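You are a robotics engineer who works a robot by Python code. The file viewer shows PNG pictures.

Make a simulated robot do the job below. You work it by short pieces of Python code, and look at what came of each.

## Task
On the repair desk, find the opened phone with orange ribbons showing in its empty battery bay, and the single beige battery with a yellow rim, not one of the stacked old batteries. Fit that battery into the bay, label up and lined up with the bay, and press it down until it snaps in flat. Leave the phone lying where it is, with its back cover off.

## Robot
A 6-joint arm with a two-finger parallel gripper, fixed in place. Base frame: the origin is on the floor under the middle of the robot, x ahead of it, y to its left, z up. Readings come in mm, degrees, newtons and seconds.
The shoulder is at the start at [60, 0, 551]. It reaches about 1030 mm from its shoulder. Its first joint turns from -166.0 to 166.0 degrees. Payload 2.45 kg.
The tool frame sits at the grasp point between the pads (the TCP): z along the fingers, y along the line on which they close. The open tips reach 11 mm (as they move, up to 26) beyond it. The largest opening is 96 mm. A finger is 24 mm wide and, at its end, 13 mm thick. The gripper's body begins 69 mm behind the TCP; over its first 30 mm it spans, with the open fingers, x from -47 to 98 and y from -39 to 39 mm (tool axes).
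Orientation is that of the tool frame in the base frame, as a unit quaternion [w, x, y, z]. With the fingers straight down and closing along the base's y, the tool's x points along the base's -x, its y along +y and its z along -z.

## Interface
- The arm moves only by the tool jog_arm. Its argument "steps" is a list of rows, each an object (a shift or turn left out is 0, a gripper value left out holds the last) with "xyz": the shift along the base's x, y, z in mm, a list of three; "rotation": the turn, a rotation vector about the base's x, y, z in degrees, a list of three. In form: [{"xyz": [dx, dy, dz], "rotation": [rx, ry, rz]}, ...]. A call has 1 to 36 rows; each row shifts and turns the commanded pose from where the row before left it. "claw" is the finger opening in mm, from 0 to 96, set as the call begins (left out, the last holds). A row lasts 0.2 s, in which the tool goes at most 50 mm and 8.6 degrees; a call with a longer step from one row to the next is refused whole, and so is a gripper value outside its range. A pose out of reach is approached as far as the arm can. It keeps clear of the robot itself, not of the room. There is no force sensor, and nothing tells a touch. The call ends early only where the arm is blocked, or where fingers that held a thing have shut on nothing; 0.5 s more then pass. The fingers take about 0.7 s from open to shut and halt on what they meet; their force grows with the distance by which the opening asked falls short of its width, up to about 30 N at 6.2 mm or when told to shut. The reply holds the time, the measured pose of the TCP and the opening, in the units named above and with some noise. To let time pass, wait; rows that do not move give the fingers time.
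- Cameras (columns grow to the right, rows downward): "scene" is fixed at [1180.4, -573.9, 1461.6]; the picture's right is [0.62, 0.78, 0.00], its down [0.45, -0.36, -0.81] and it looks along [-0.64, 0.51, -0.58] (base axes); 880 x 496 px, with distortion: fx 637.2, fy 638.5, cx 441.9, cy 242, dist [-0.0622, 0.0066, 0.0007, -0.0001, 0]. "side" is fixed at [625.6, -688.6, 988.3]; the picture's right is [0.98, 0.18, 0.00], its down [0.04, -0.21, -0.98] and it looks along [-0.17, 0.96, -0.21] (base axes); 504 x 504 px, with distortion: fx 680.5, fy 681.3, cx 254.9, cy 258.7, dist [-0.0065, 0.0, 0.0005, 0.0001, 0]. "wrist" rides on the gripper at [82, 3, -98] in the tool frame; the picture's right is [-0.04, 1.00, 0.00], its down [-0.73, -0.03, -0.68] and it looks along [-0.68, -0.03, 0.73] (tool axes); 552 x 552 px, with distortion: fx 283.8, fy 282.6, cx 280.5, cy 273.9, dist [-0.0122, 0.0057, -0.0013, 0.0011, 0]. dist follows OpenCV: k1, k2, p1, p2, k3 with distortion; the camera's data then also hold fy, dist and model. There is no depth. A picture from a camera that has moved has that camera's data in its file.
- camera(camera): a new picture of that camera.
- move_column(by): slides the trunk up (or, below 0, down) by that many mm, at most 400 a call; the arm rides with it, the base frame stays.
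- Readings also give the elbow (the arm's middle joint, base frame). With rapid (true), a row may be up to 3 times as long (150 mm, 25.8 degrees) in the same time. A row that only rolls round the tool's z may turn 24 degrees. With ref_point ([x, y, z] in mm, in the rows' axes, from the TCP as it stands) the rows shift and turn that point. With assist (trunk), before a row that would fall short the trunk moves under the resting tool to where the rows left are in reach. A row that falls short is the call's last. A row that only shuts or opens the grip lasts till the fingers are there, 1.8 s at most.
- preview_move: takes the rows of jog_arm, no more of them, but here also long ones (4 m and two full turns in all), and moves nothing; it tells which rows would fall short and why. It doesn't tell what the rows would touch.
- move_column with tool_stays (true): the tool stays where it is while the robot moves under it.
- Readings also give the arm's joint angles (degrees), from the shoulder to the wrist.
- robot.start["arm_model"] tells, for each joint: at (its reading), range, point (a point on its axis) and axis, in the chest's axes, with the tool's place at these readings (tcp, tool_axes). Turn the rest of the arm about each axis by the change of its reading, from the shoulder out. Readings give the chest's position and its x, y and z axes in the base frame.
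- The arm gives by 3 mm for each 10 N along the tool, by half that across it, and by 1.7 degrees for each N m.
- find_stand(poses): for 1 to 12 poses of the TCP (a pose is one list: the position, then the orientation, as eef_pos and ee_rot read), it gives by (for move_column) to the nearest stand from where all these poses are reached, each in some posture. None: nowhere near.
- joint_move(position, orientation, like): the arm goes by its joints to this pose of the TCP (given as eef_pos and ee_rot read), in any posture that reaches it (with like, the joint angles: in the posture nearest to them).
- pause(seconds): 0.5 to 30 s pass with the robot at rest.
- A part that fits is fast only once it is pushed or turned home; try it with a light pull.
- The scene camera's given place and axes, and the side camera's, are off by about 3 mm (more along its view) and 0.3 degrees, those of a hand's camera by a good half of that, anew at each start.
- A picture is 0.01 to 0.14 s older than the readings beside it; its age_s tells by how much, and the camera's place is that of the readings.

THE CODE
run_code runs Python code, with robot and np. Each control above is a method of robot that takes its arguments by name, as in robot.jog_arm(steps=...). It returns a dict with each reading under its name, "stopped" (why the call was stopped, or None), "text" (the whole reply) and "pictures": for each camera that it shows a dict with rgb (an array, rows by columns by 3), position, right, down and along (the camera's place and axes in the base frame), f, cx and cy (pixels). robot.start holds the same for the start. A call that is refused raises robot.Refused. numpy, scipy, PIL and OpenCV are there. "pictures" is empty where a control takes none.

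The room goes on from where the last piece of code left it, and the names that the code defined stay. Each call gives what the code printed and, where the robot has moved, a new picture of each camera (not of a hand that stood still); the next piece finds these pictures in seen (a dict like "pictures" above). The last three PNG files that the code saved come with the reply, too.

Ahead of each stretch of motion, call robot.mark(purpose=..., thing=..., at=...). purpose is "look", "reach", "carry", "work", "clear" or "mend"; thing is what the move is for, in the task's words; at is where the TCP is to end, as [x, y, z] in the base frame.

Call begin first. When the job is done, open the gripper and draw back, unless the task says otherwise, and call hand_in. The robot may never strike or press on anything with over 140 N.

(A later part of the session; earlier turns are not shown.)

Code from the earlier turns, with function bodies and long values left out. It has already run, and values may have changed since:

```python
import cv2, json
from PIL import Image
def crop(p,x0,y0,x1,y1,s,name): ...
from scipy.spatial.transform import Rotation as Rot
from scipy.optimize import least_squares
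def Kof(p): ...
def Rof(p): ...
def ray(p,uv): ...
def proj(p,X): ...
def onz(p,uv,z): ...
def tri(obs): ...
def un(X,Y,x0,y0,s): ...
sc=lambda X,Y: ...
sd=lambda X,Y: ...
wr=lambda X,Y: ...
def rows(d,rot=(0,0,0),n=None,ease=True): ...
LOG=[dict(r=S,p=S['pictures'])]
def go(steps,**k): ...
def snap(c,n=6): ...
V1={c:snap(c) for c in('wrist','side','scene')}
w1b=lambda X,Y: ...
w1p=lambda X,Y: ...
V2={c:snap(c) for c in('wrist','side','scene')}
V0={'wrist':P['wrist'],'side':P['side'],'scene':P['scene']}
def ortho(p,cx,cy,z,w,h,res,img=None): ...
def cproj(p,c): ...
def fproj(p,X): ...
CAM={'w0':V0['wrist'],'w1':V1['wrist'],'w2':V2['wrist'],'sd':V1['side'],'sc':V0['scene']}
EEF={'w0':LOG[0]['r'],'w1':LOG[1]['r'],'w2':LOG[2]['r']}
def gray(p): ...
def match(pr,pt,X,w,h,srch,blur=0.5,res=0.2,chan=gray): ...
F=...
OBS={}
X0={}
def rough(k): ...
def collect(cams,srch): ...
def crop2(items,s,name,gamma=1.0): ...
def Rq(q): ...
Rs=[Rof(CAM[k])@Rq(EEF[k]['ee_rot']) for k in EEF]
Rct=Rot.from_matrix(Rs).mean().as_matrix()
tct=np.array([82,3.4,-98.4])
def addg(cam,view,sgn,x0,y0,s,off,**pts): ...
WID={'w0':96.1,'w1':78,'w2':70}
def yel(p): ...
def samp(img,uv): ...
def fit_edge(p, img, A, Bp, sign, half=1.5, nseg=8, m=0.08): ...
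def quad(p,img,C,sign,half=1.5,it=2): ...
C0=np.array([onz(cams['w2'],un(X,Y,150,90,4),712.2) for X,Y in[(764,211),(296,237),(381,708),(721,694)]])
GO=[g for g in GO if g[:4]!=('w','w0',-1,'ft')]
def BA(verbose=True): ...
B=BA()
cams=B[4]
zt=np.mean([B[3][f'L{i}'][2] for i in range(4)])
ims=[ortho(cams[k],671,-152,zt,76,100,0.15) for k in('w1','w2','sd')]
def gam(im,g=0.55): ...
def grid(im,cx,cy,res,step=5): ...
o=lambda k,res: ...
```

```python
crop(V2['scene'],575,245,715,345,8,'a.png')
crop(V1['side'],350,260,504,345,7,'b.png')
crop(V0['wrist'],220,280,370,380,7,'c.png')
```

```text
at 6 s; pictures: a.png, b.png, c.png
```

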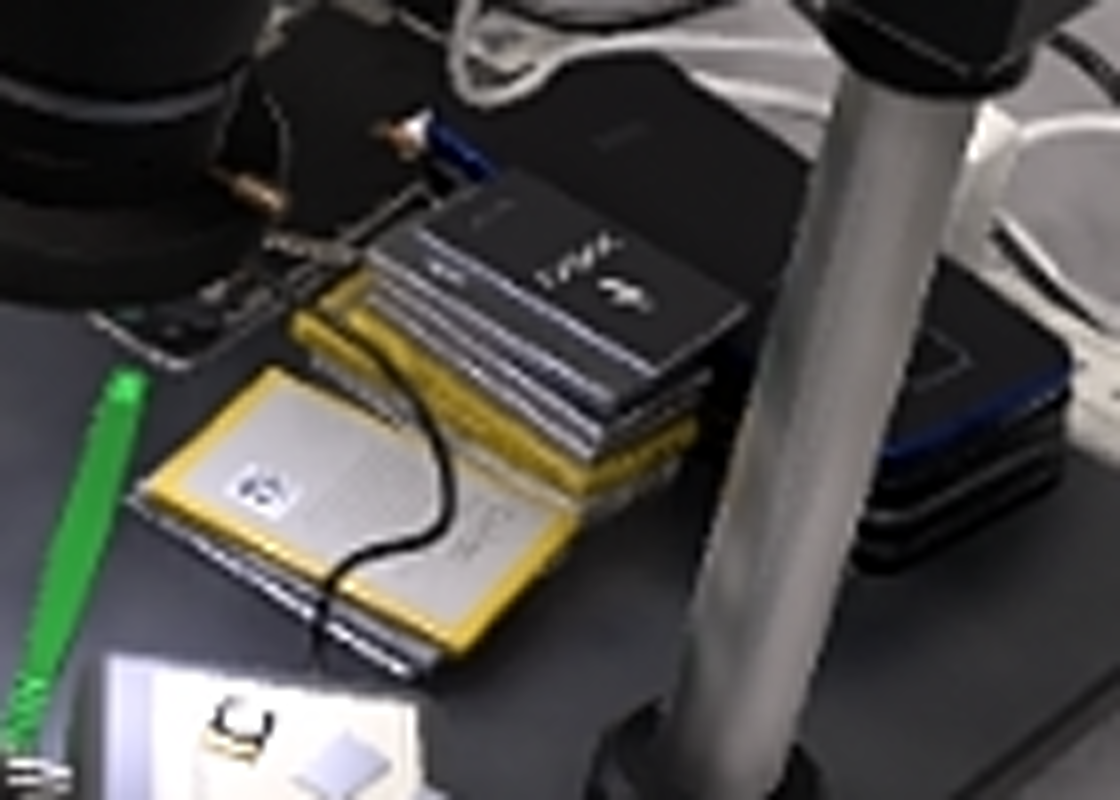

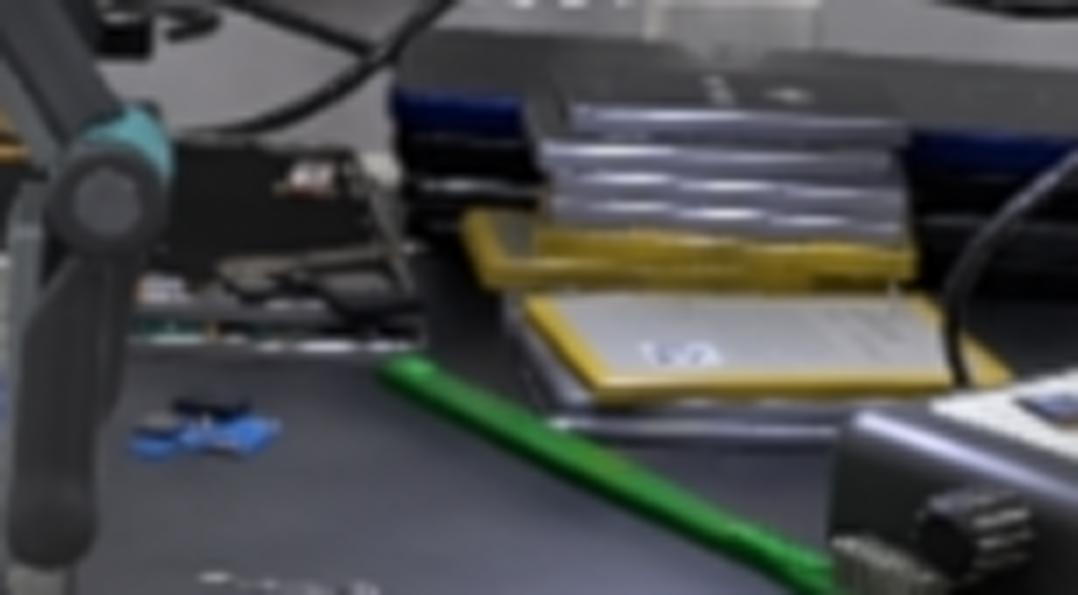

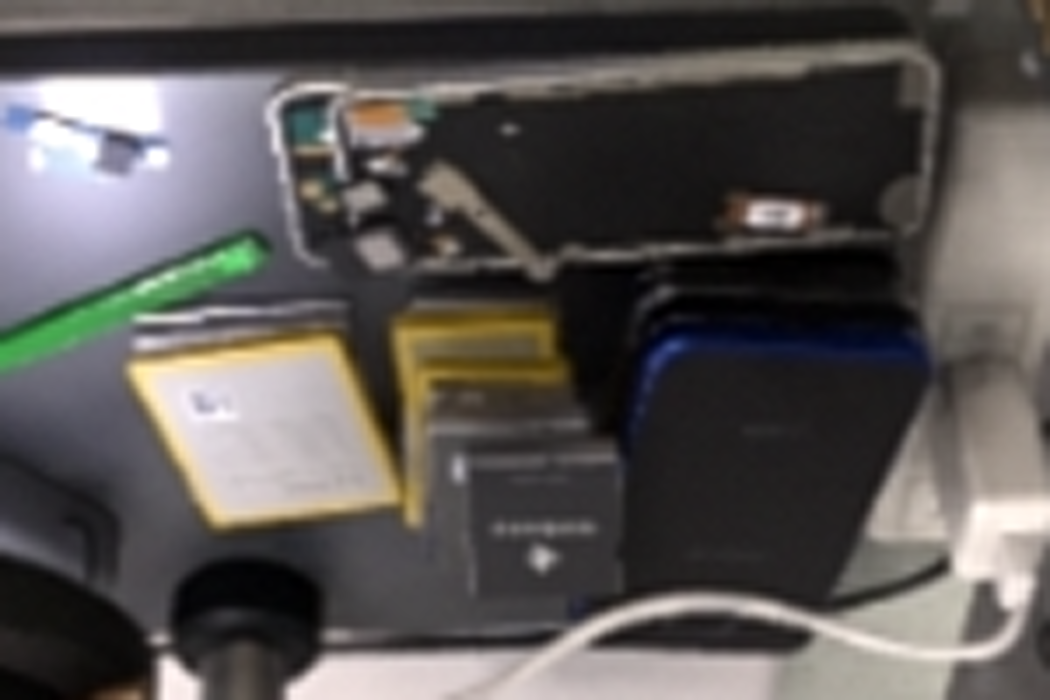

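```python
robot.mark(purpose='reach',thing='beige battery with yellow rim',at=[669.6,-150.2,731.5])
r=go(rows([-1.1,1.6,-19.8],[-0.15,0,0.3],n=4))
V3={c:snap(c) for c in('wrist','side')}
def addview(k,V,r,w):
    CAM[k]=V['wrist'];EEF[k]=r;WID[k]=w
def corr(p):
    Rc,tc=B[6];p=dict(p);Rt=Rof(p).T@Rct;tt=p['position']-Rt@tct
    p['position']=tt+Rt@tc;p['right'],p['down'],p['along']=Rc@Rt.T;return p
addview('w3',V3,r,70)
c3=corr(V3['wrist'])
C,s=quad(c3,yel(c3),np.array([X0[f'L{i}'] for i in range(4)]),-1,half=1.8);print(C,s)
for i in range(4): OBS[f'L{i}']['w3']=fproj(c3,C[i])[0]
for n in('bqr','dot','gold','sim','purple','card','wdot'):
    rv,uv,z,w,h,vs=F[n];X=onz(B[4][rv],uv,X0[n][2])
    u,c,d=match(B[4][rv],c3,X,w,h,3,0.3);print(n,round(c,2),np.array(d))
    if c>0.85: OBS[n]['w3']=u
GO+=[('w','w3')+g[2:] for g in GO if g[:2]==('w','w2')]
def track(pa,pb,uv,guess,r=6,s=5):
    up=lambda p,c,r:cv2.resize(cv2.getRectSubPix(gray(p),(2*r+1,2*r+1),tuple(map(float,c))),None,fx=8,fy=8,interpolation=cv2.INTER_CUBIC)
    m=cv2.matchTemplate(up(pb,guess,r+s),up(pa,uv,r),cv2.TM_CCOEFF_NORMED);_,c,_,l=cv2.minMaxLoc(m)
    return np.array(guess)+np.array(l)/8-s,c
for g in [g for g in GO if g[:2]==('sd','w2') and g[3]=='disc']:
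    u,c=track(V2['side'],V3['side'],g[4],g[4]+[-2,22]);print(u,c)
    GO.append(('sd','w3',g[2],'disc',u))
B=BA()
crop(V3['side'],340,370,504,500,6,'b.png')
```

```text
time: 6.9
eef_pos: [669.7, -148.6, 732.4]
ee_rot: [0.003, 0.708, -0.706, -0.001]
grip_width: 70.0
joint angles: [13.7, 30.9, 0.0, 55.1, -0.3, 94.2, -103.8]
elbow: [301.2, -60.6, 886.0]
joints allow a turn about the tool's z of: [270.0, -60.0]
trunk travel left (down, up): [-86.0, 64.0]
chest position: [-0.5, 0.3, 551.1]
chest axes: [[1.0, 0.0, -0.0001], [0.0, 1.0, 0.0], [0.0001, 0.0, 1.0]]
cam [ 666.2 -229.3  830.9] [0. 0. 0.] [0. 0. 0.]
[[ 642.34 -184.62  711.41]
 [ 696.46 -184.54  711.26]
 [ 696.41 -112.08  711.82]
 [ 642.13 -111.93  711.52]] [np.float64(0.025853915707910142), np.float64(0.027734252134895634), np.float64(0.061857046083657816), np.float64(0.01546370507100733)]
bqr 0.96 [-0.26  1.85]
dot 0.98 [-0.39  2.05]
gold 0.99 [-0.26  1.88]
sim 0.99 [-0.29  1.71]
purple 0.04 [ 7.31 -1.62]
card 0.68 [0.12 1.95]
wdot 0.99 [-0.34  1.92]
[360.83 394.25] 0.980549156665802
[482.75 403.17] 0.9822549223899841
w0 {}
w1 {}
w2 {}
sd {}
sc {}
w3 {}
sd w2 -1 ft [ 0.95 -0.02]
cost 44.67167087919336 205
he [-2.65 -1.6   3.42 -0.15 -0.14  0.07]
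sd [ 2.41 -3.56 -2.76  0.06 -0.03 -0.05]
sc [ 2.95  5.55 -0.93  0.23 -0.29 -0.06]
w0 [ 0.42 -0.26 -0.13 -0.03 -0.04  0.01]
w1 [ 0.59 -0.07 -0.14 -0.01 -0.02  0.03]
w2 [-0.06  0.12 -0.42  0.05 -0.   -0.04]
w3 [ 0.26 -1.37 -0.12 -0.04  0.02  0.02]
g [ 13.47  13.02 -46.78  12.32   0.4   42.33   1.83  11.63]
e {'w0': array([10.77, -0.04,  0.16]), 'w1': array([18.14,  0.04,  0.  ]), 'w2': array([20.46, -0.  , -0.03]), 'w3': array([20.45,  0.01, -0.05])}
w0 [380.26 240.65 934.62] [380.6, 240.1, 934.1] x [-57.3    0.06  -0.01] z [  0.01  -0.02 -57.3 ]
w1 [ 569.23 -109.99  809.9 ] [569.9, -110.8, 809.7] x [ -0.31 -57.3   -0.22] z [  0.1    0.22 -57.3 ]
w2 [ 670.7  -151.51  751.38] [671.0, -151.8, 750.5] x [ -0.31 -57.3   -0.34] z [ -0.07   0.34 -57.3 ]
w3 [ 669.22 -148.75  732.29] [669.7, -148.6, 732.4] x [  0.21 -57.3    0.1 ] z [ -0.24  -0.1  -57.3 ]
bqr [ 656.51 -130.74  711.87] [0.28 0.4  0.7 ]
dot [ 573.35 -122.57  705.89] [0.3  0.4  0.69]
gold [ 548.09 -124.76  705.88] [0.33 0.4  0.69]
wdot [538.43 -98.92 701.63] [0.33 0.4  0.69]
qr2 [539.18 -68.06 701.98] [0.33 0.42 0.69]
qr [574.93 -65.85 701.75] [0.31 0.41 0.69]
flash [ 529.8  -160.73  700.54] [0.35 0.41 0.7 ]
chip [542.55  -4.6  704.43] [0.35 0.43 0.68]
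stk [578.33  -0.85 704.91] [0.34 0.61 0.76]
sim [ 674.44 -205.72  707.53] [0.3  0.42 0.72]
purple [630.25  24.22 726.02] [0.31 0.61 0.73]
speck [505.86 -51.78 699.32] [0.36 0.43 0.68]
card [ 762.9  -119.42  707.54] [0.43 0.53 0.81]
L0 [ 642.58 -186.03  711.47] [0.28 0.41 0.7 ]
L1 [ 696.64 -185.97  711.38] [0.31 0.42 0.71]
L2 [ 696.53 -113.83  711.98] [0.3  0.43 0.71]
L3 [ 642.5  -113.81  711.79] [0.28 0.42 0.71]
at 7 s; pictures: scene, wrist, side, b.png
```

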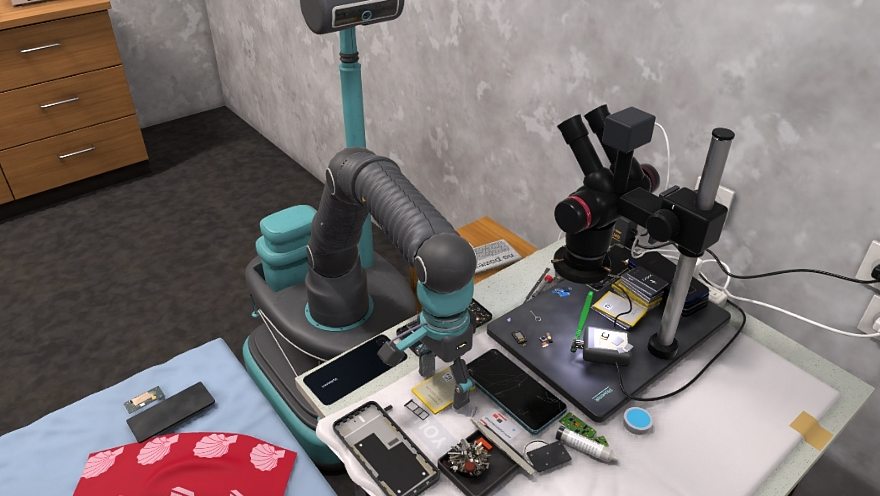

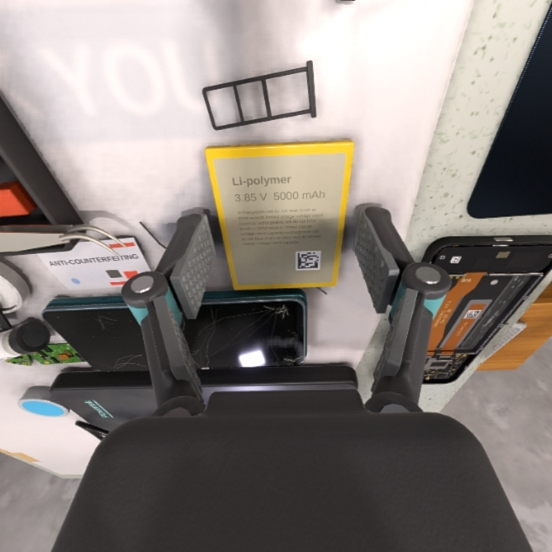

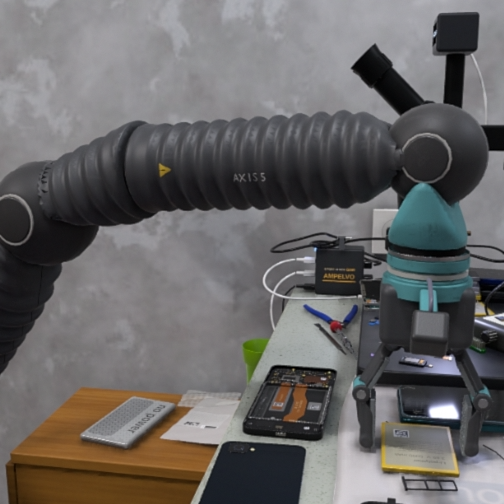

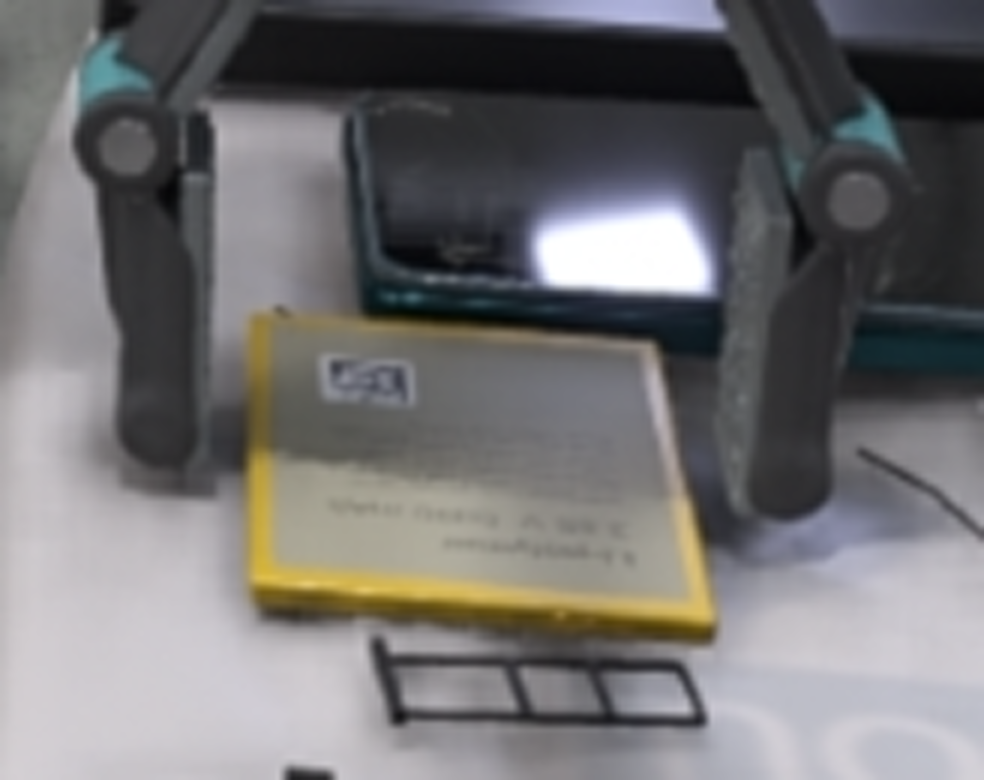

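```python
r=robot.jog_arm(steps=[dict(xyz=[0.3,-0.8,-0.9])]);print(r['eef_pos'])
r=go([dict(xyz=[0,0,0])],claw=53)
V4={c:snap(c) for c in('wrist','side')}
LAB=np.array([[-27.03,-36.1,0],[27.03,-36.1,0],[27.03,36.1,0],[-27.03,36.1,0]])
def battery_pose(p,C0,half=1.8):
    C,s=quad(p,yel(p),C0,-1,half=half,it=3);uv=fproj(p,C)
    f=lambda x:(fproj(p,Rot.from_rotvec(np.radians(x[3:])).apply(LAB)+x[:3])-uv).ravel()
    o=least_squares(f,np.r_[C.mean(0),0,0,0]);return o.x,np.abs(o.fun).max(),uv
def toolof(p):
    Rc,tc=B[6];Rt=Rof(p).T@Rc;return Rt,p['position']-Rt@tc
for V in(V3,V4):
    c=corr(V['wrist']);x,e,_=battery_pose(c,np.array([X0[f'L{i}'] for i in range(4)]));Rt,tt=toolof(c)
    print(x,e,'in tool',Rt.T@(x[:3]-tt))
crop(V4['side'],340,370,504,500,6,'b.png')
crop(V4['wrist'],150,110,430,330,4,'a.png')
```

```text
[670.7, -150.1, 732.3]
time: 8.6
eef_pos: [670.7, -150.1, 732.4]
ee_rot: [0.003, 0.708, -0.706, -0.001]
grip_width: 60.1
joint angles: [13.7, 31.1, 0.0, 54.7, -0.3, 94.4, -103.8]
elbow: [302.3, -59.5, 886.3]
joints allow a turn about the tool's z of: [270.0, -60.0]
trunk travel left (down, up): [-86.0, 64.0]
chest position: [-0.6, 0.3, 551.1]
chest axes: [[1.0, 0.0, -0.0001], [0.0, 1.0, 0.0], [0.0001, 0.0, 1.0]]
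cam [ 667.1 -230.1  831.3] [0. 0. 0.] [0. 0. 0.]
[ 669.32 -148.51  711.74    0.51   -0.04    0.06] 0.055210057385096434 in tool [ 1.11 -0.43 20.67]
[ 669.68 -149.04  711.97    0.12   -0.65    0.23] 0.07759754746788872 in tool [ 0.5  -0.02 20.61]
at 9 s; pictures: scene, wrist, side, b.png, a.png
```

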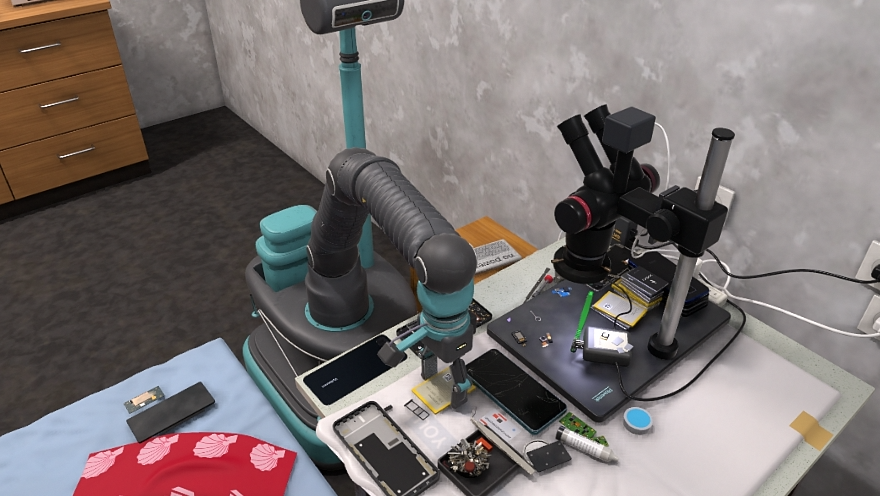

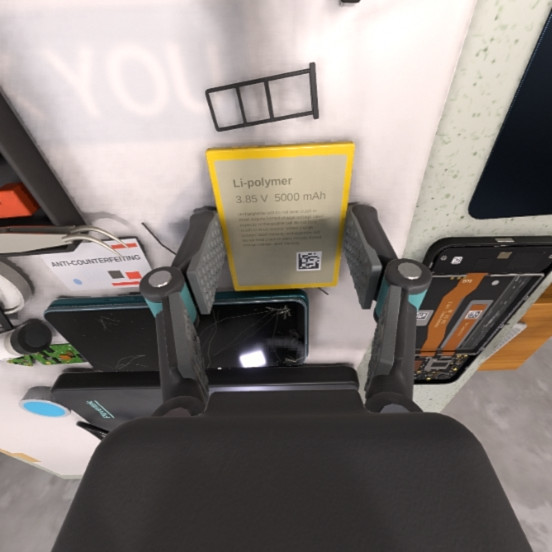

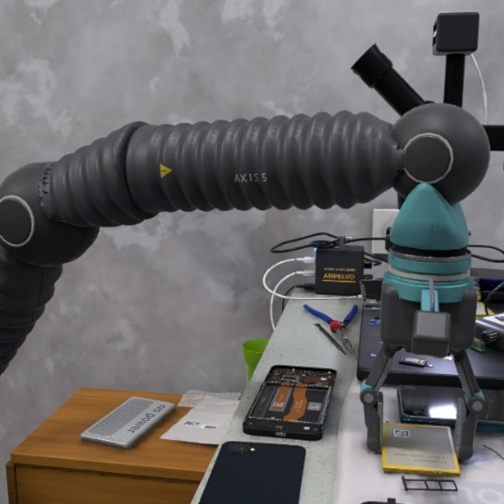

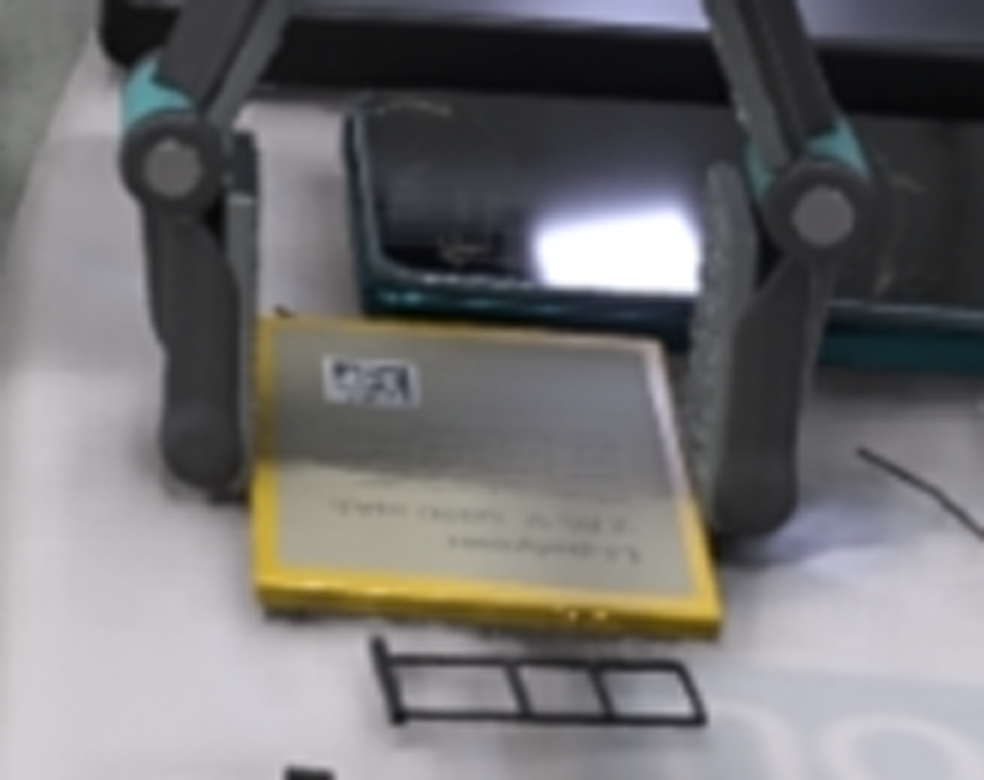

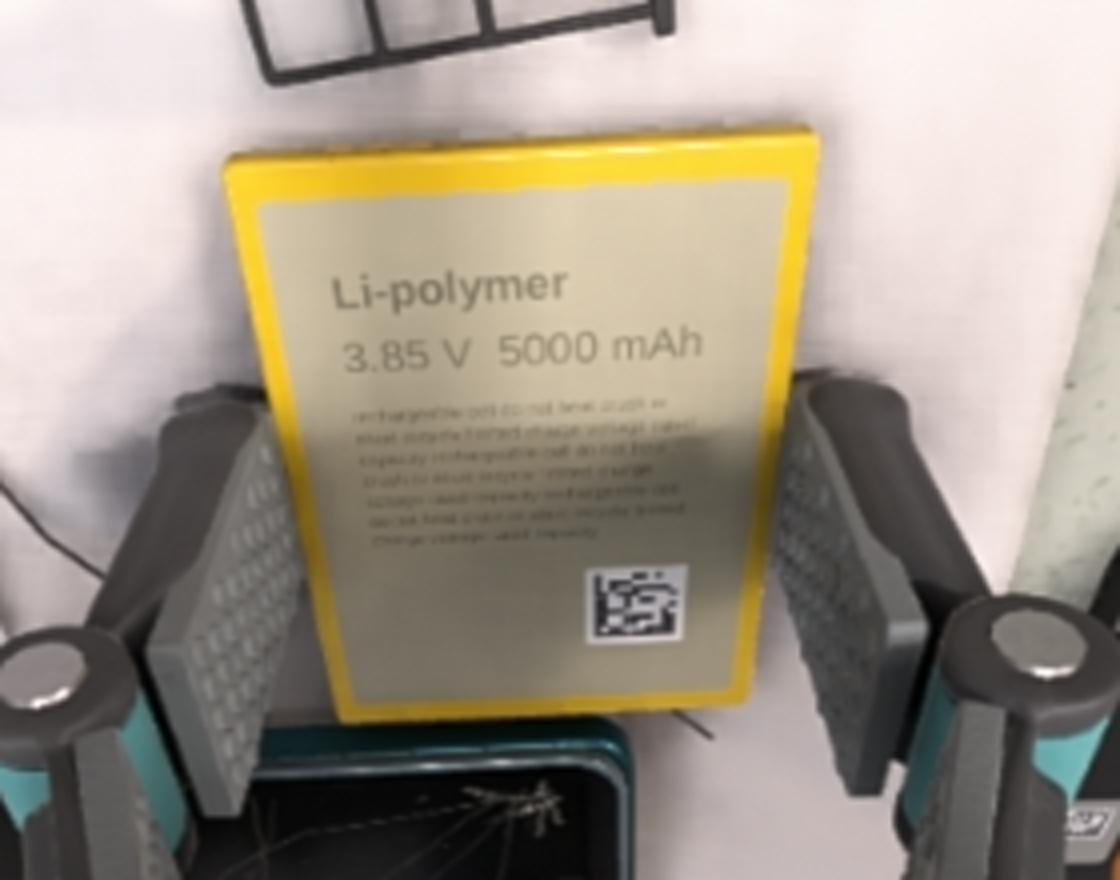

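```python
robot.mark(purpose='carry',thing='beige battery with yellow rim',at=[553,-66,730])
def inhand(V):
    c=corr(V['wrist']);Rt,tt=toolof(c)
    C0=np.array([tt+Rt@np.array([0.5-l[1],-l[0],20.6]) for l in LAB])
    x,e,uv=battery_pose(c,C0)
    Rb=Rt.T@Rot.from_rotvec(np.radians(x[3:])).as_matrix()
    print('label',x,round(e,2),'in tool',Rt.T@(x[:3]-tt),'normal',Rb[:,2]*57.3,'long',Rb[:,1]*57.3)
    return x,Rt.T@(x[:3]-tt),e
r=go(rows([-2,0,18],n=4))
x,t,e=inhand(LOG[-1]['p'])
if r['grip_width']>58 and abs(t[2]-20.6)<0.8 and e<0.4:
    st=rows([553-668.2,-65.5+150,0],[0,0,-1.7],n=9)
    for s_,dz in zip(st,[4,3,1,0,0,-2,-4,-5,-4]): s_['xyz'][2]=dz
    r=go(st)
    V5={c:snap(c) for c in('wrist','side','scene')}
    inhand(V5)
    crop(V5['side'],220,330,380,450,6,'b.png')
    crop(V5['wrist'],150,70,430,350,4,'a.png')
```

```text
time: 9.7
eef_pos: [667.4, -150.8, 749.1]
ee_rot: [0.004, 0.707, -0.707, 0.0]
grip_width: 60.1
joint angles: [13.8, 31.3, 0.0, 51.9, -0.3, 97.0, -104.0]
elbow: [302.5, -62.1, 888.3]
joints allow a turn about the tool's z of: [270.0, -60.0]
trunk travel left (down, up): [-86.0, 64.0]
chest position: [-0.6, 0.3, 551.1]
chest axes: [[1.0, 0.0, -0.0001], [0.0, 1.0, 0.0], [0.0001, 0.0, 1.0]]
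label [ 666.63 -150.09  729.15    0.19   -0.54    0.13] 0.1 in tool [ 0.49 -0.02 20.64] normal [  0.33   0.84 -57.29] long [-57.3    0.    -0.33]
time: 11.9
eef_pos: [551.9, -65.2, 741.8]
ee_rot: [0.001, -0.699, 0.715, 0.001]
grip_width: 60.1
joint angles: [7.6, 9.9, 0.0, 84.4, 0.2, 85.7, -96.3]
elbow: [168.2, -17.4, 954.1]
joints allow a turn about the tool's z of: [260.0, -70.0]
trunk travel left (down, up): [-86.0, 64.0]
chest position: [-0.6, 0.3, 551.1]
chest axes: [[1.0, 0.0, -0.0001], [0.0, 1.0, -0.0001], [0.0001, 0.0001, 1.0]]
cam [ 545.9 -146.9  842.5] [0. 0. 0.] [0. 0. 0.]
label [551.19 -64.86 723.94   0.63  -0.84  -1.5 ] 0.12 in tool [ 0.51 -0.01 20.61] normal [  0.33   0.94 -57.29] long [-57.3   -0.02  -0.33]
at 12 s; pictures: scene, wrist, side, b.png, a.png
```

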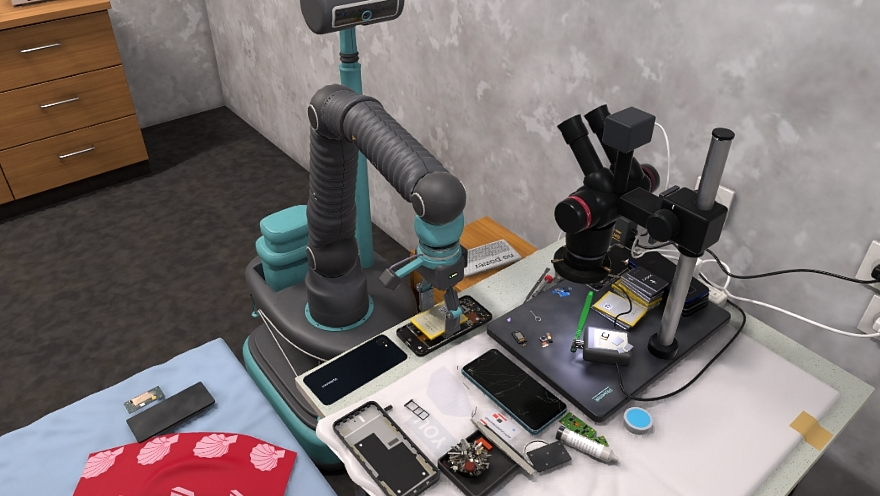

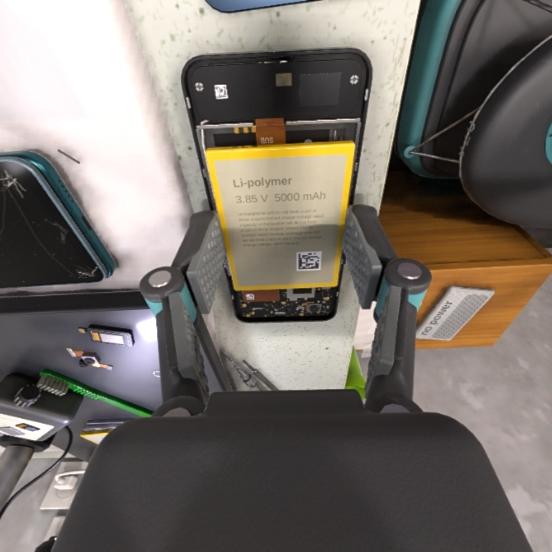

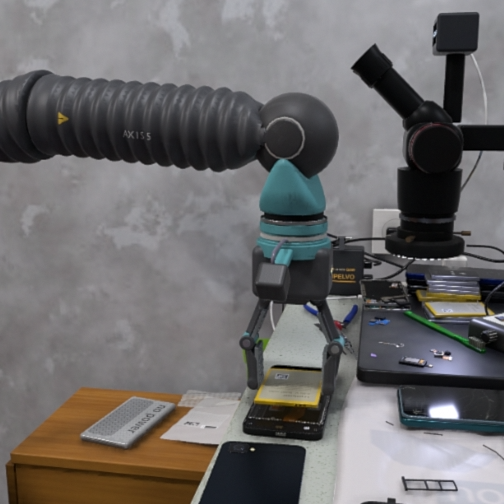

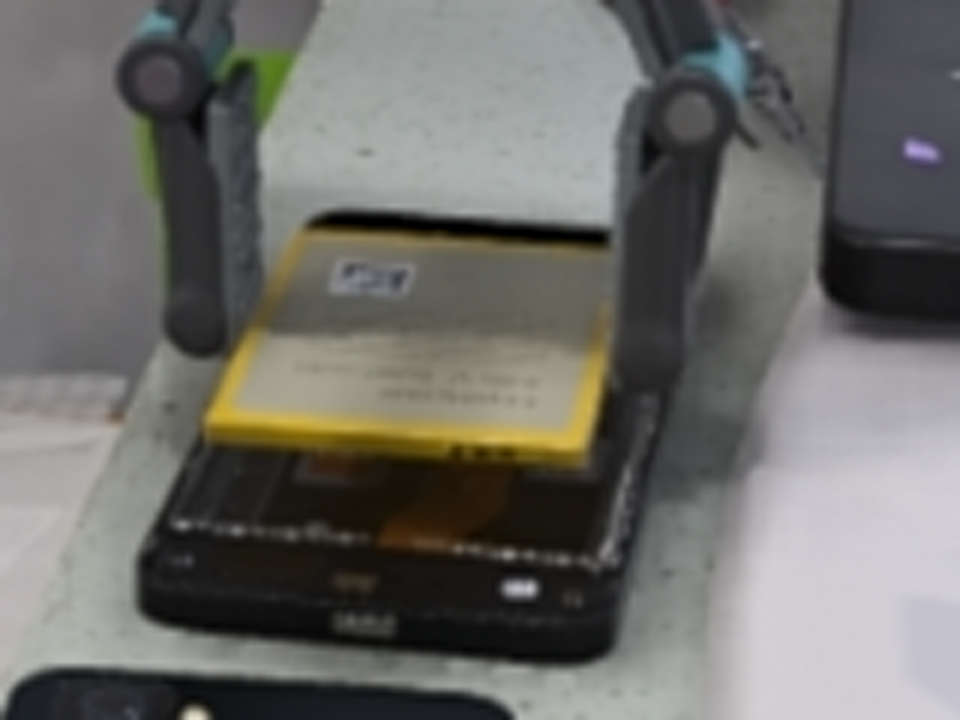

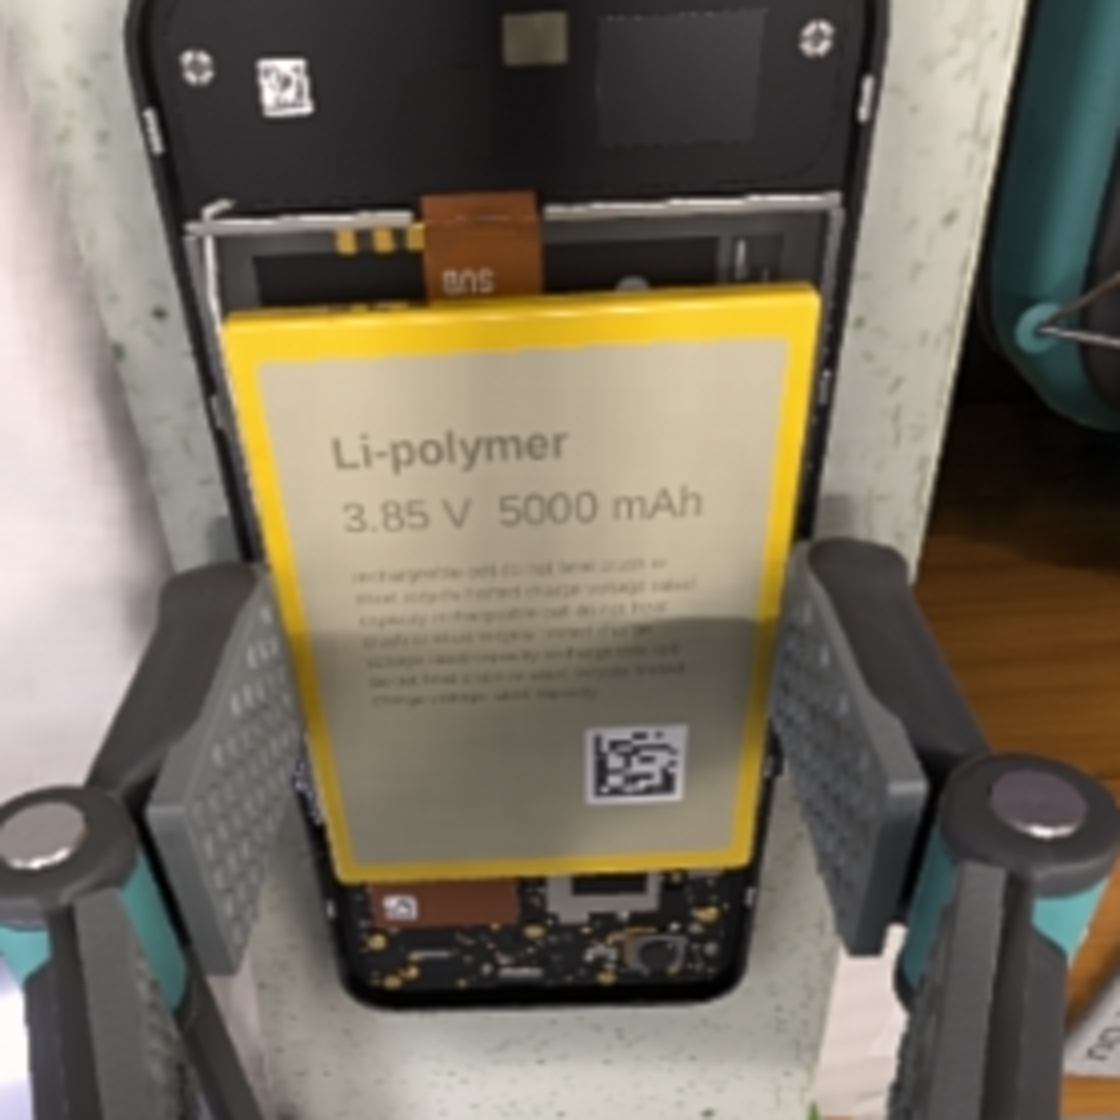

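```python
F.update({'scr1':('w1',tuple(un(140,173,240,115,6)),706,6,6,[]),'scr2':('w1',tuple(un(686,162,240,115,6)),706,6,6,[]),
 'speck2':('w1',tuple(un(17,399,240,115,6)),699.3,7,7,[])})
for n in('scr1','scr2','speck2'):
    rv,uv,z,w,h,_=F[n];X0[n]=onz(B[4][rv],uv,z);OBS[n]={rv:np.array(uv)}
    for k in('w2','w3'):
        u,c,d=match(B[4][rv],B[4][k],X0[n],w,h,2,0.3);print(n,k,round(c,2),np.array(d))
        if c>0.8: OBS[n][k]=u
addview('w5',V5,r,60.1);c5=corr(V5['wrist'])
for n in('dot','gold','stk','purple','speck','scr1','scr2','speck2'):
    rv,uv,z,w,h,vs=F[n];X=onz(B[4][rv],uv,X0[n][2])
    u,c,d=match(B[4][rv],c5,X,w,min(h,9),4,0.2);print(n,round(c,2),np.array(d))
    if c>0.75: OBS[n]['w5']=u
addg('sd','w5',1,220,330,6,0,disc=(157,76));addg('sd','w5',-1,220,330,6,0,disc=(690,114))
addg('w','w5',-1,150,70,4,0,disc=(41,835));addg('w','w5',1,150,70,4,0,disc=(1039,803))
B=BA()
cams=B[4]
Rt,tt=B[5]['w5']
x,e,_=battery_pose(cams['w5'],np.array([tt+Rt@np.array([0.5-l[1],-l[0],20.6]) for l in LAB]));print('label',x)
Image.fromarray(np.hstack([grid(gam(ortho(cams[k],552,-60,705.6,90,170,0.14)),552,-60,0.14) for k in('w5','w1')])).save('a.png')
Image.fromarray(grid(gam(ortho(cams['w5'],552,-112,705.6,90,50,0.07)),552,-112,0.07)).save('b.png')
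```

```text
scr1 w2 0.98 [-0.    0.15]
scr1 w3 0.98 [0.07 0.07]
scr2 w2 0.96 [-0.12  0.09]
scr2 w3 0.71 [0.61 0.54]
speck2 w2 0.16 [ 2.56 -2.68]
speck2 w3 0.51 [ 0.74 -3.39]
dot 0.99 [-0.76  0.75]
gold 0.98 [-0.98  0.68]
stk 0.97 [-0.4   2.12]
purple 0.4 [-0.45 -0.52]
speck 0.43 [-2.84 -0.81]
scr1 0.98 [-0.59  0.57]
scr2 0.96 [-1.26  0.74]
speck2 0.75 [ 2.53 -0.6 ]
w0 {}
w1 {}
w2 {}
sd {}
sc {}
w3 {}
w5 {}
sd w2 -1 ft [ 0.96 -0.03]
cost 53.678175640044124 231
he [-2.65 -1.67  3.34 -0.16 -0.12  0.06]
sd [ 2.2  -3.83 -2.73  0.07 -0.03 -0.06]
sc [ 3.21  5.19 -0.74  0.24 -0.28 -0.07]
w0 [ 0.36 -0.24 -0.08 -0.03 -0.04 -0.  ]
w1 [ 0.44 -0.02 -0.1   0.   -0.02  0.01]
w2 [-0.18  0.13 -0.44  0.07  0.   -0.06]
w3 [ 0.13 -1.36 -0.12 -0.03  0.02  0.01]
w5 [ 0.72 -0.37 -1.31 -0.04 -0.    0.08]
g [ 13.45  13.05 -46.8   12.32   0.42  42.36   1.84  11.63]
e {'w0': array([10.77, -0.03,  0.14]), 'w1': array([18.16,  0.05, -0.02]), 'w2': array([20.48, -0.  , -0.06]), 'w3': array([20.47,  0.01, -0.08]), 'w5': array([22.64, -0.41,  0.09])}
w0 [380.2  240.67 934.67] [380.6, 240.1, 934.1] x [-57.3    0.07  -0.01] z [  0.01  -0.02 -57.3 ]
w1 [ 569.08 -109.94  809.94] [569.9, -110.8, 809.7] x [ -0.33 -57.3   -0.24] z [  0.1    0.24 -57.3 ]
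w2 [ 670.58 -151.5   751.37] [671.0, -151.8, 750.5] x [ -0.32 -57.3   -0.35] z [ -0.07   0.35 -57.3 ]
w3 [ 669.1  -148.75  732.28] [669.7, -148.6, 732.4] x [  0.2  -57.3    0.09] z [ -0.24  -0.09 -57.3 ]
w5 [551.95 -64.84 743.24] [551.9, -65.2, 741.8] x [ -1.39 -57.28  -0.28] z [ -0.1    0.28 -57.3 ]
bqr [ 656.41 -130.73  711.85] [0.26 0.39 0.69]
dot [ 573.18 -122.51  705.84] [0.26 0.37 0.68]
gold [ 547.87 -124.72  705.82] [0.28 0.37 0.68]
wdot [538.26 -98.89 701.62] [0.3  0.38 0.69]
qr2 [539.03 -68.01 701.97] [0.29 0.4  0.69]
qr [574.79 -65.8  701.74] [0.28 0.39 0.69]
flash [ 529.63 -160.72  700.52] [0.31 0.39 0.7 ]
chip [542.41  -4.55 704.44] [0.31 0.41 0.68]
stk [578.27  -0.78 705.01] [0.29 0.56 0.75]
sim [ 674.35 -205.74  707.48] [0.29 0.41 0.72]
purple [630.15  24.3  726.01] [0.29 0.59 0.73]
speck [505.7  -51.74 699.33] [0.32 0.4  0.68]
card [ 762.85 -119.4   707.48] [0.42 0.52 0.81]
L0 [ 642.47 -186.04  711.44] [0.26 0.39 0.7 ]
L1 [ 696.56 -185.98  711.35] [0.3  0.41 0.71]
L2 [ 696.44 -113.81  711.96] [0.29 0.41 0.71]
L3 [ 642.39 -113.79  711.76] [0.26 0.4  0.71]
scr1 [ 581.36 -124.89  706.07] [0.26 0.37 0.69]
scr2 [ 520.56 -123.14  706.12] [0.31 0.38 0.71]
speck2 [ 597.7  -101.84  712.03] [0.34 0.46 0.99]
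label [551.93 -65.29 722.67   0.58  -0.83  -1.4 ]
at 12 s; pictures: a.png, b.png
```

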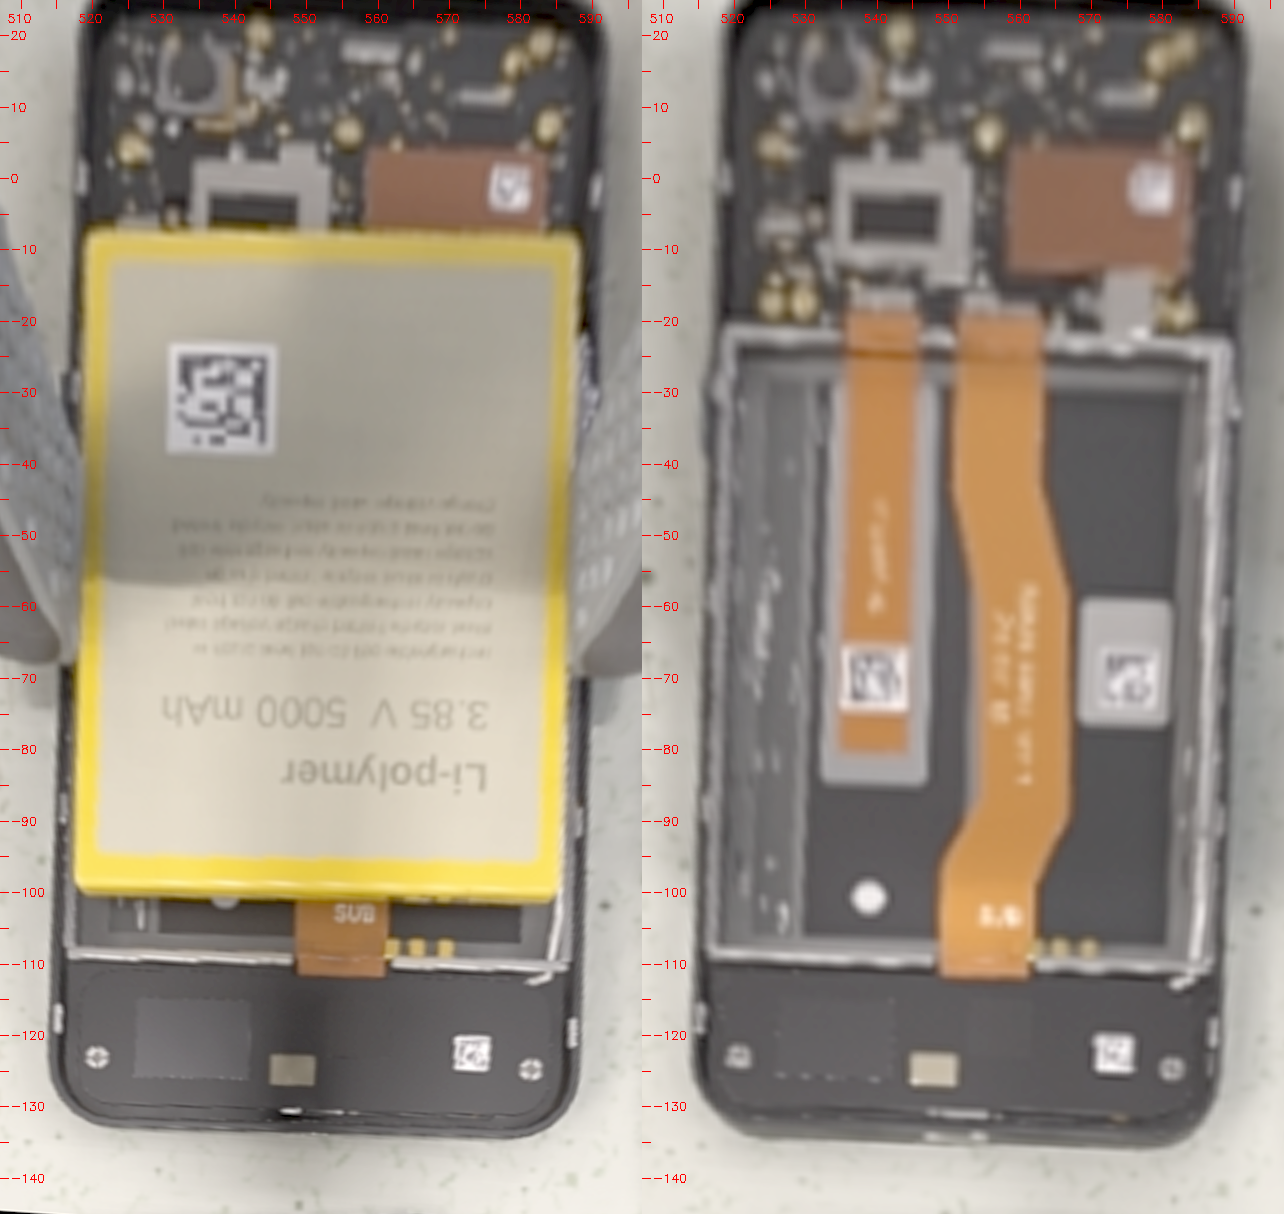

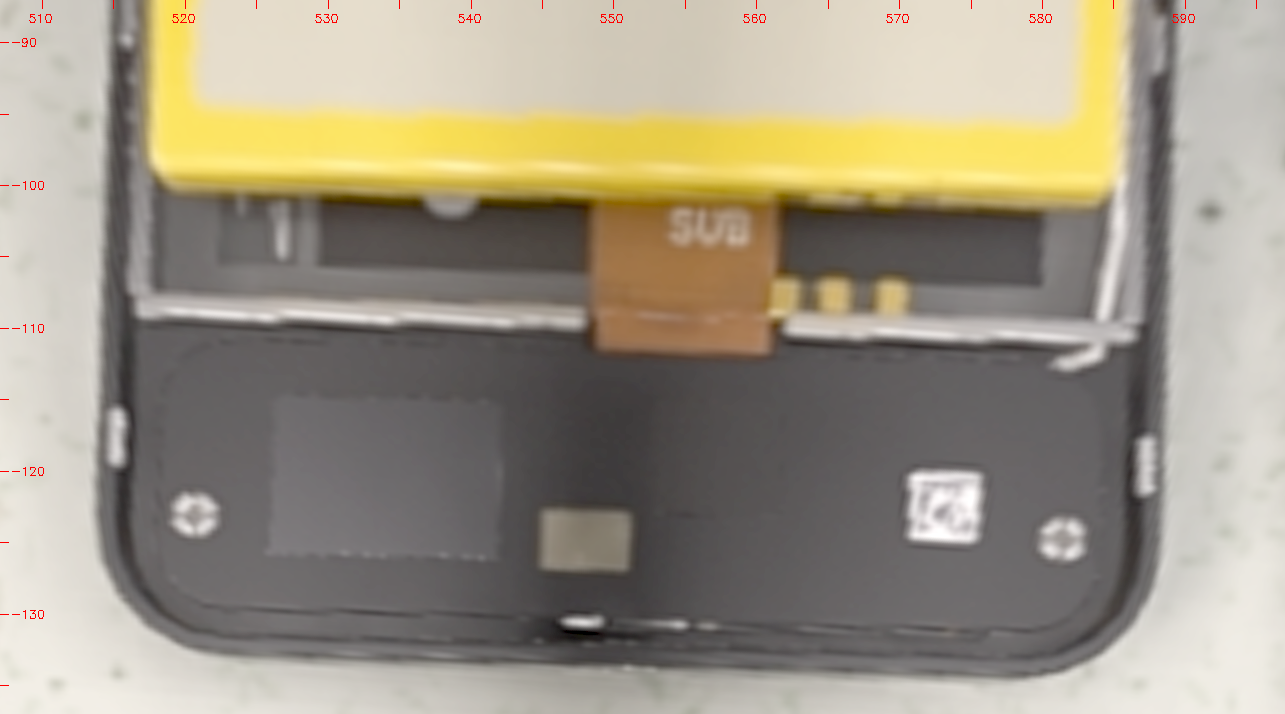

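```python
OBS.pop('speck2')
u5=fproj(cams['w5'],[507+1146*0.07,-87-466*0.07,705.6])[0]
print('rim clip',*tri([(cams['w5'],u5),(cams['w2'],un(673,463,345,195,9))]))
for z in(705,706,707,708,709):
    print(z,'far rim y',onz(cams['sd'],un(700,82,235,358,10),z)[:2],onz(cams['w5'],un(545,1008,150,70,4),z)[:2],onz(cams['w1'],un(375,1087,240,115,6),z)[:2])
robot.mark(purpose='carry',thing='beige battery with yellow rim',at=[552.6,-65.4,730.7])
r=go(rows([0.6,-0.5,-12.5],[0,0,-0.2],n=5))
V6={c:snap(c) for c in('wrist','side')}
def register(p,ns=('dot','gold','scr1','scr2','stk'),ref='w5'):
    c=corr(p);X=[];U=[]
    for n in ns:
        w,h=F[n][3:5]
        u,cc,d=match(B[4][ref],c,X0[n],w,min(h,7),4,0.25)
        print(n,round(cc,2),np.array(d),end='; ')
        if cc>0.8: X.append(X0[n]);U.append(u)
    def mk(x):
        q=dict(c);q['position']=c['position']+x[:3];q['right'],q['down'],q['along']=Rof(c)@Rot.from_rotvec(np.radians(x[3:])).as_matrix().T;return q
    o=least_squares(lambda x:np.r_[(fproj(mk(x),X)-U).ravel()/0.15,x/[1,1,1,.1,.1,.1]],np.zeros(6))
    print('\nreg',o.x,o.cost);return mk(o.x)
c6=register(V6['wrist']);Rt,tt=toolof(c6);print('tool',tt)
x,e,_=battery_pose(c6,np.array([tt+Rt@np.array([0.5-l[1],-l[0],20.6]) for l in LAB]));print('label',x,e,Rt.T@(x[:3]-tt))
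crop(V6['side'],220,330,380,450,6,'b.png')
crop(V6['wrist'],150,70,430,350,4,'a.png')
```

```text
rim clip [ 586.98 -119.82  706.22] [array([ 0.1, -0.2]), array([-0.1,  0.1])]
705 far rim y [555.03  32.4 ] [555.1   29.57] [554.28  28.73]
706 far rim y [555.29  29.82] [555.05  28.26] [554.34  27.63]
707 far rim y [555.55  27.24] [555.    26.95] [554.4   26.54]
708 far rim y [555.81  24.65] [554.95  25.64] [554.46  25.45]
709 far rim y [556.07  22.07] [554.9   24.33] [554.53  24.35]
time: 13.1
eef_pos: [552.6, -66.4, 730.9]
ee_rot: [0.001, -0.696, 0.718, -0.002]
grip_width: 60.1
joint angles: [7.7, 9.8, 0.0, 86.3, -0.1, 83.6, -95.8]
elbow: [168.0, -16.5, 954.7]
joints allow a turn about the tool's z of: [260.0, -70.0]
trunk travel left (down, up): [-86.0, 64.0]
chest position: [-0.5, 0.3, 551.1]
chest axes: [[1.0, 0.0, -0.0001], [0.0, 1.0, 0.0], [0.0001, 0.0, 1.0]]
cam [ 546.4 -147.9  831. ] [0. 0. 0.] [0. 0. 0.]
dot 0.99 [1.02 0.36]; gold 0.99 [0.67 0.39]; scr1 0.99 [1.13 0.43]; scr2 0.98 [0.31 0.28]; stk 0.96 [0.67 1.68]; 
reg [-0.72 -0.23 -1.56  0.08 -0.   -0.12] 4.887575618987448
tool [552.42 -66.25 731.12]
label [552.56 -66.8  710.59   0.29  -1.23  -1.88] 0.12039607820813103 [ 0.57 -0.03 20.54]
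at 13 s; pictures: scene, wrist, side, b.png, a.png
```

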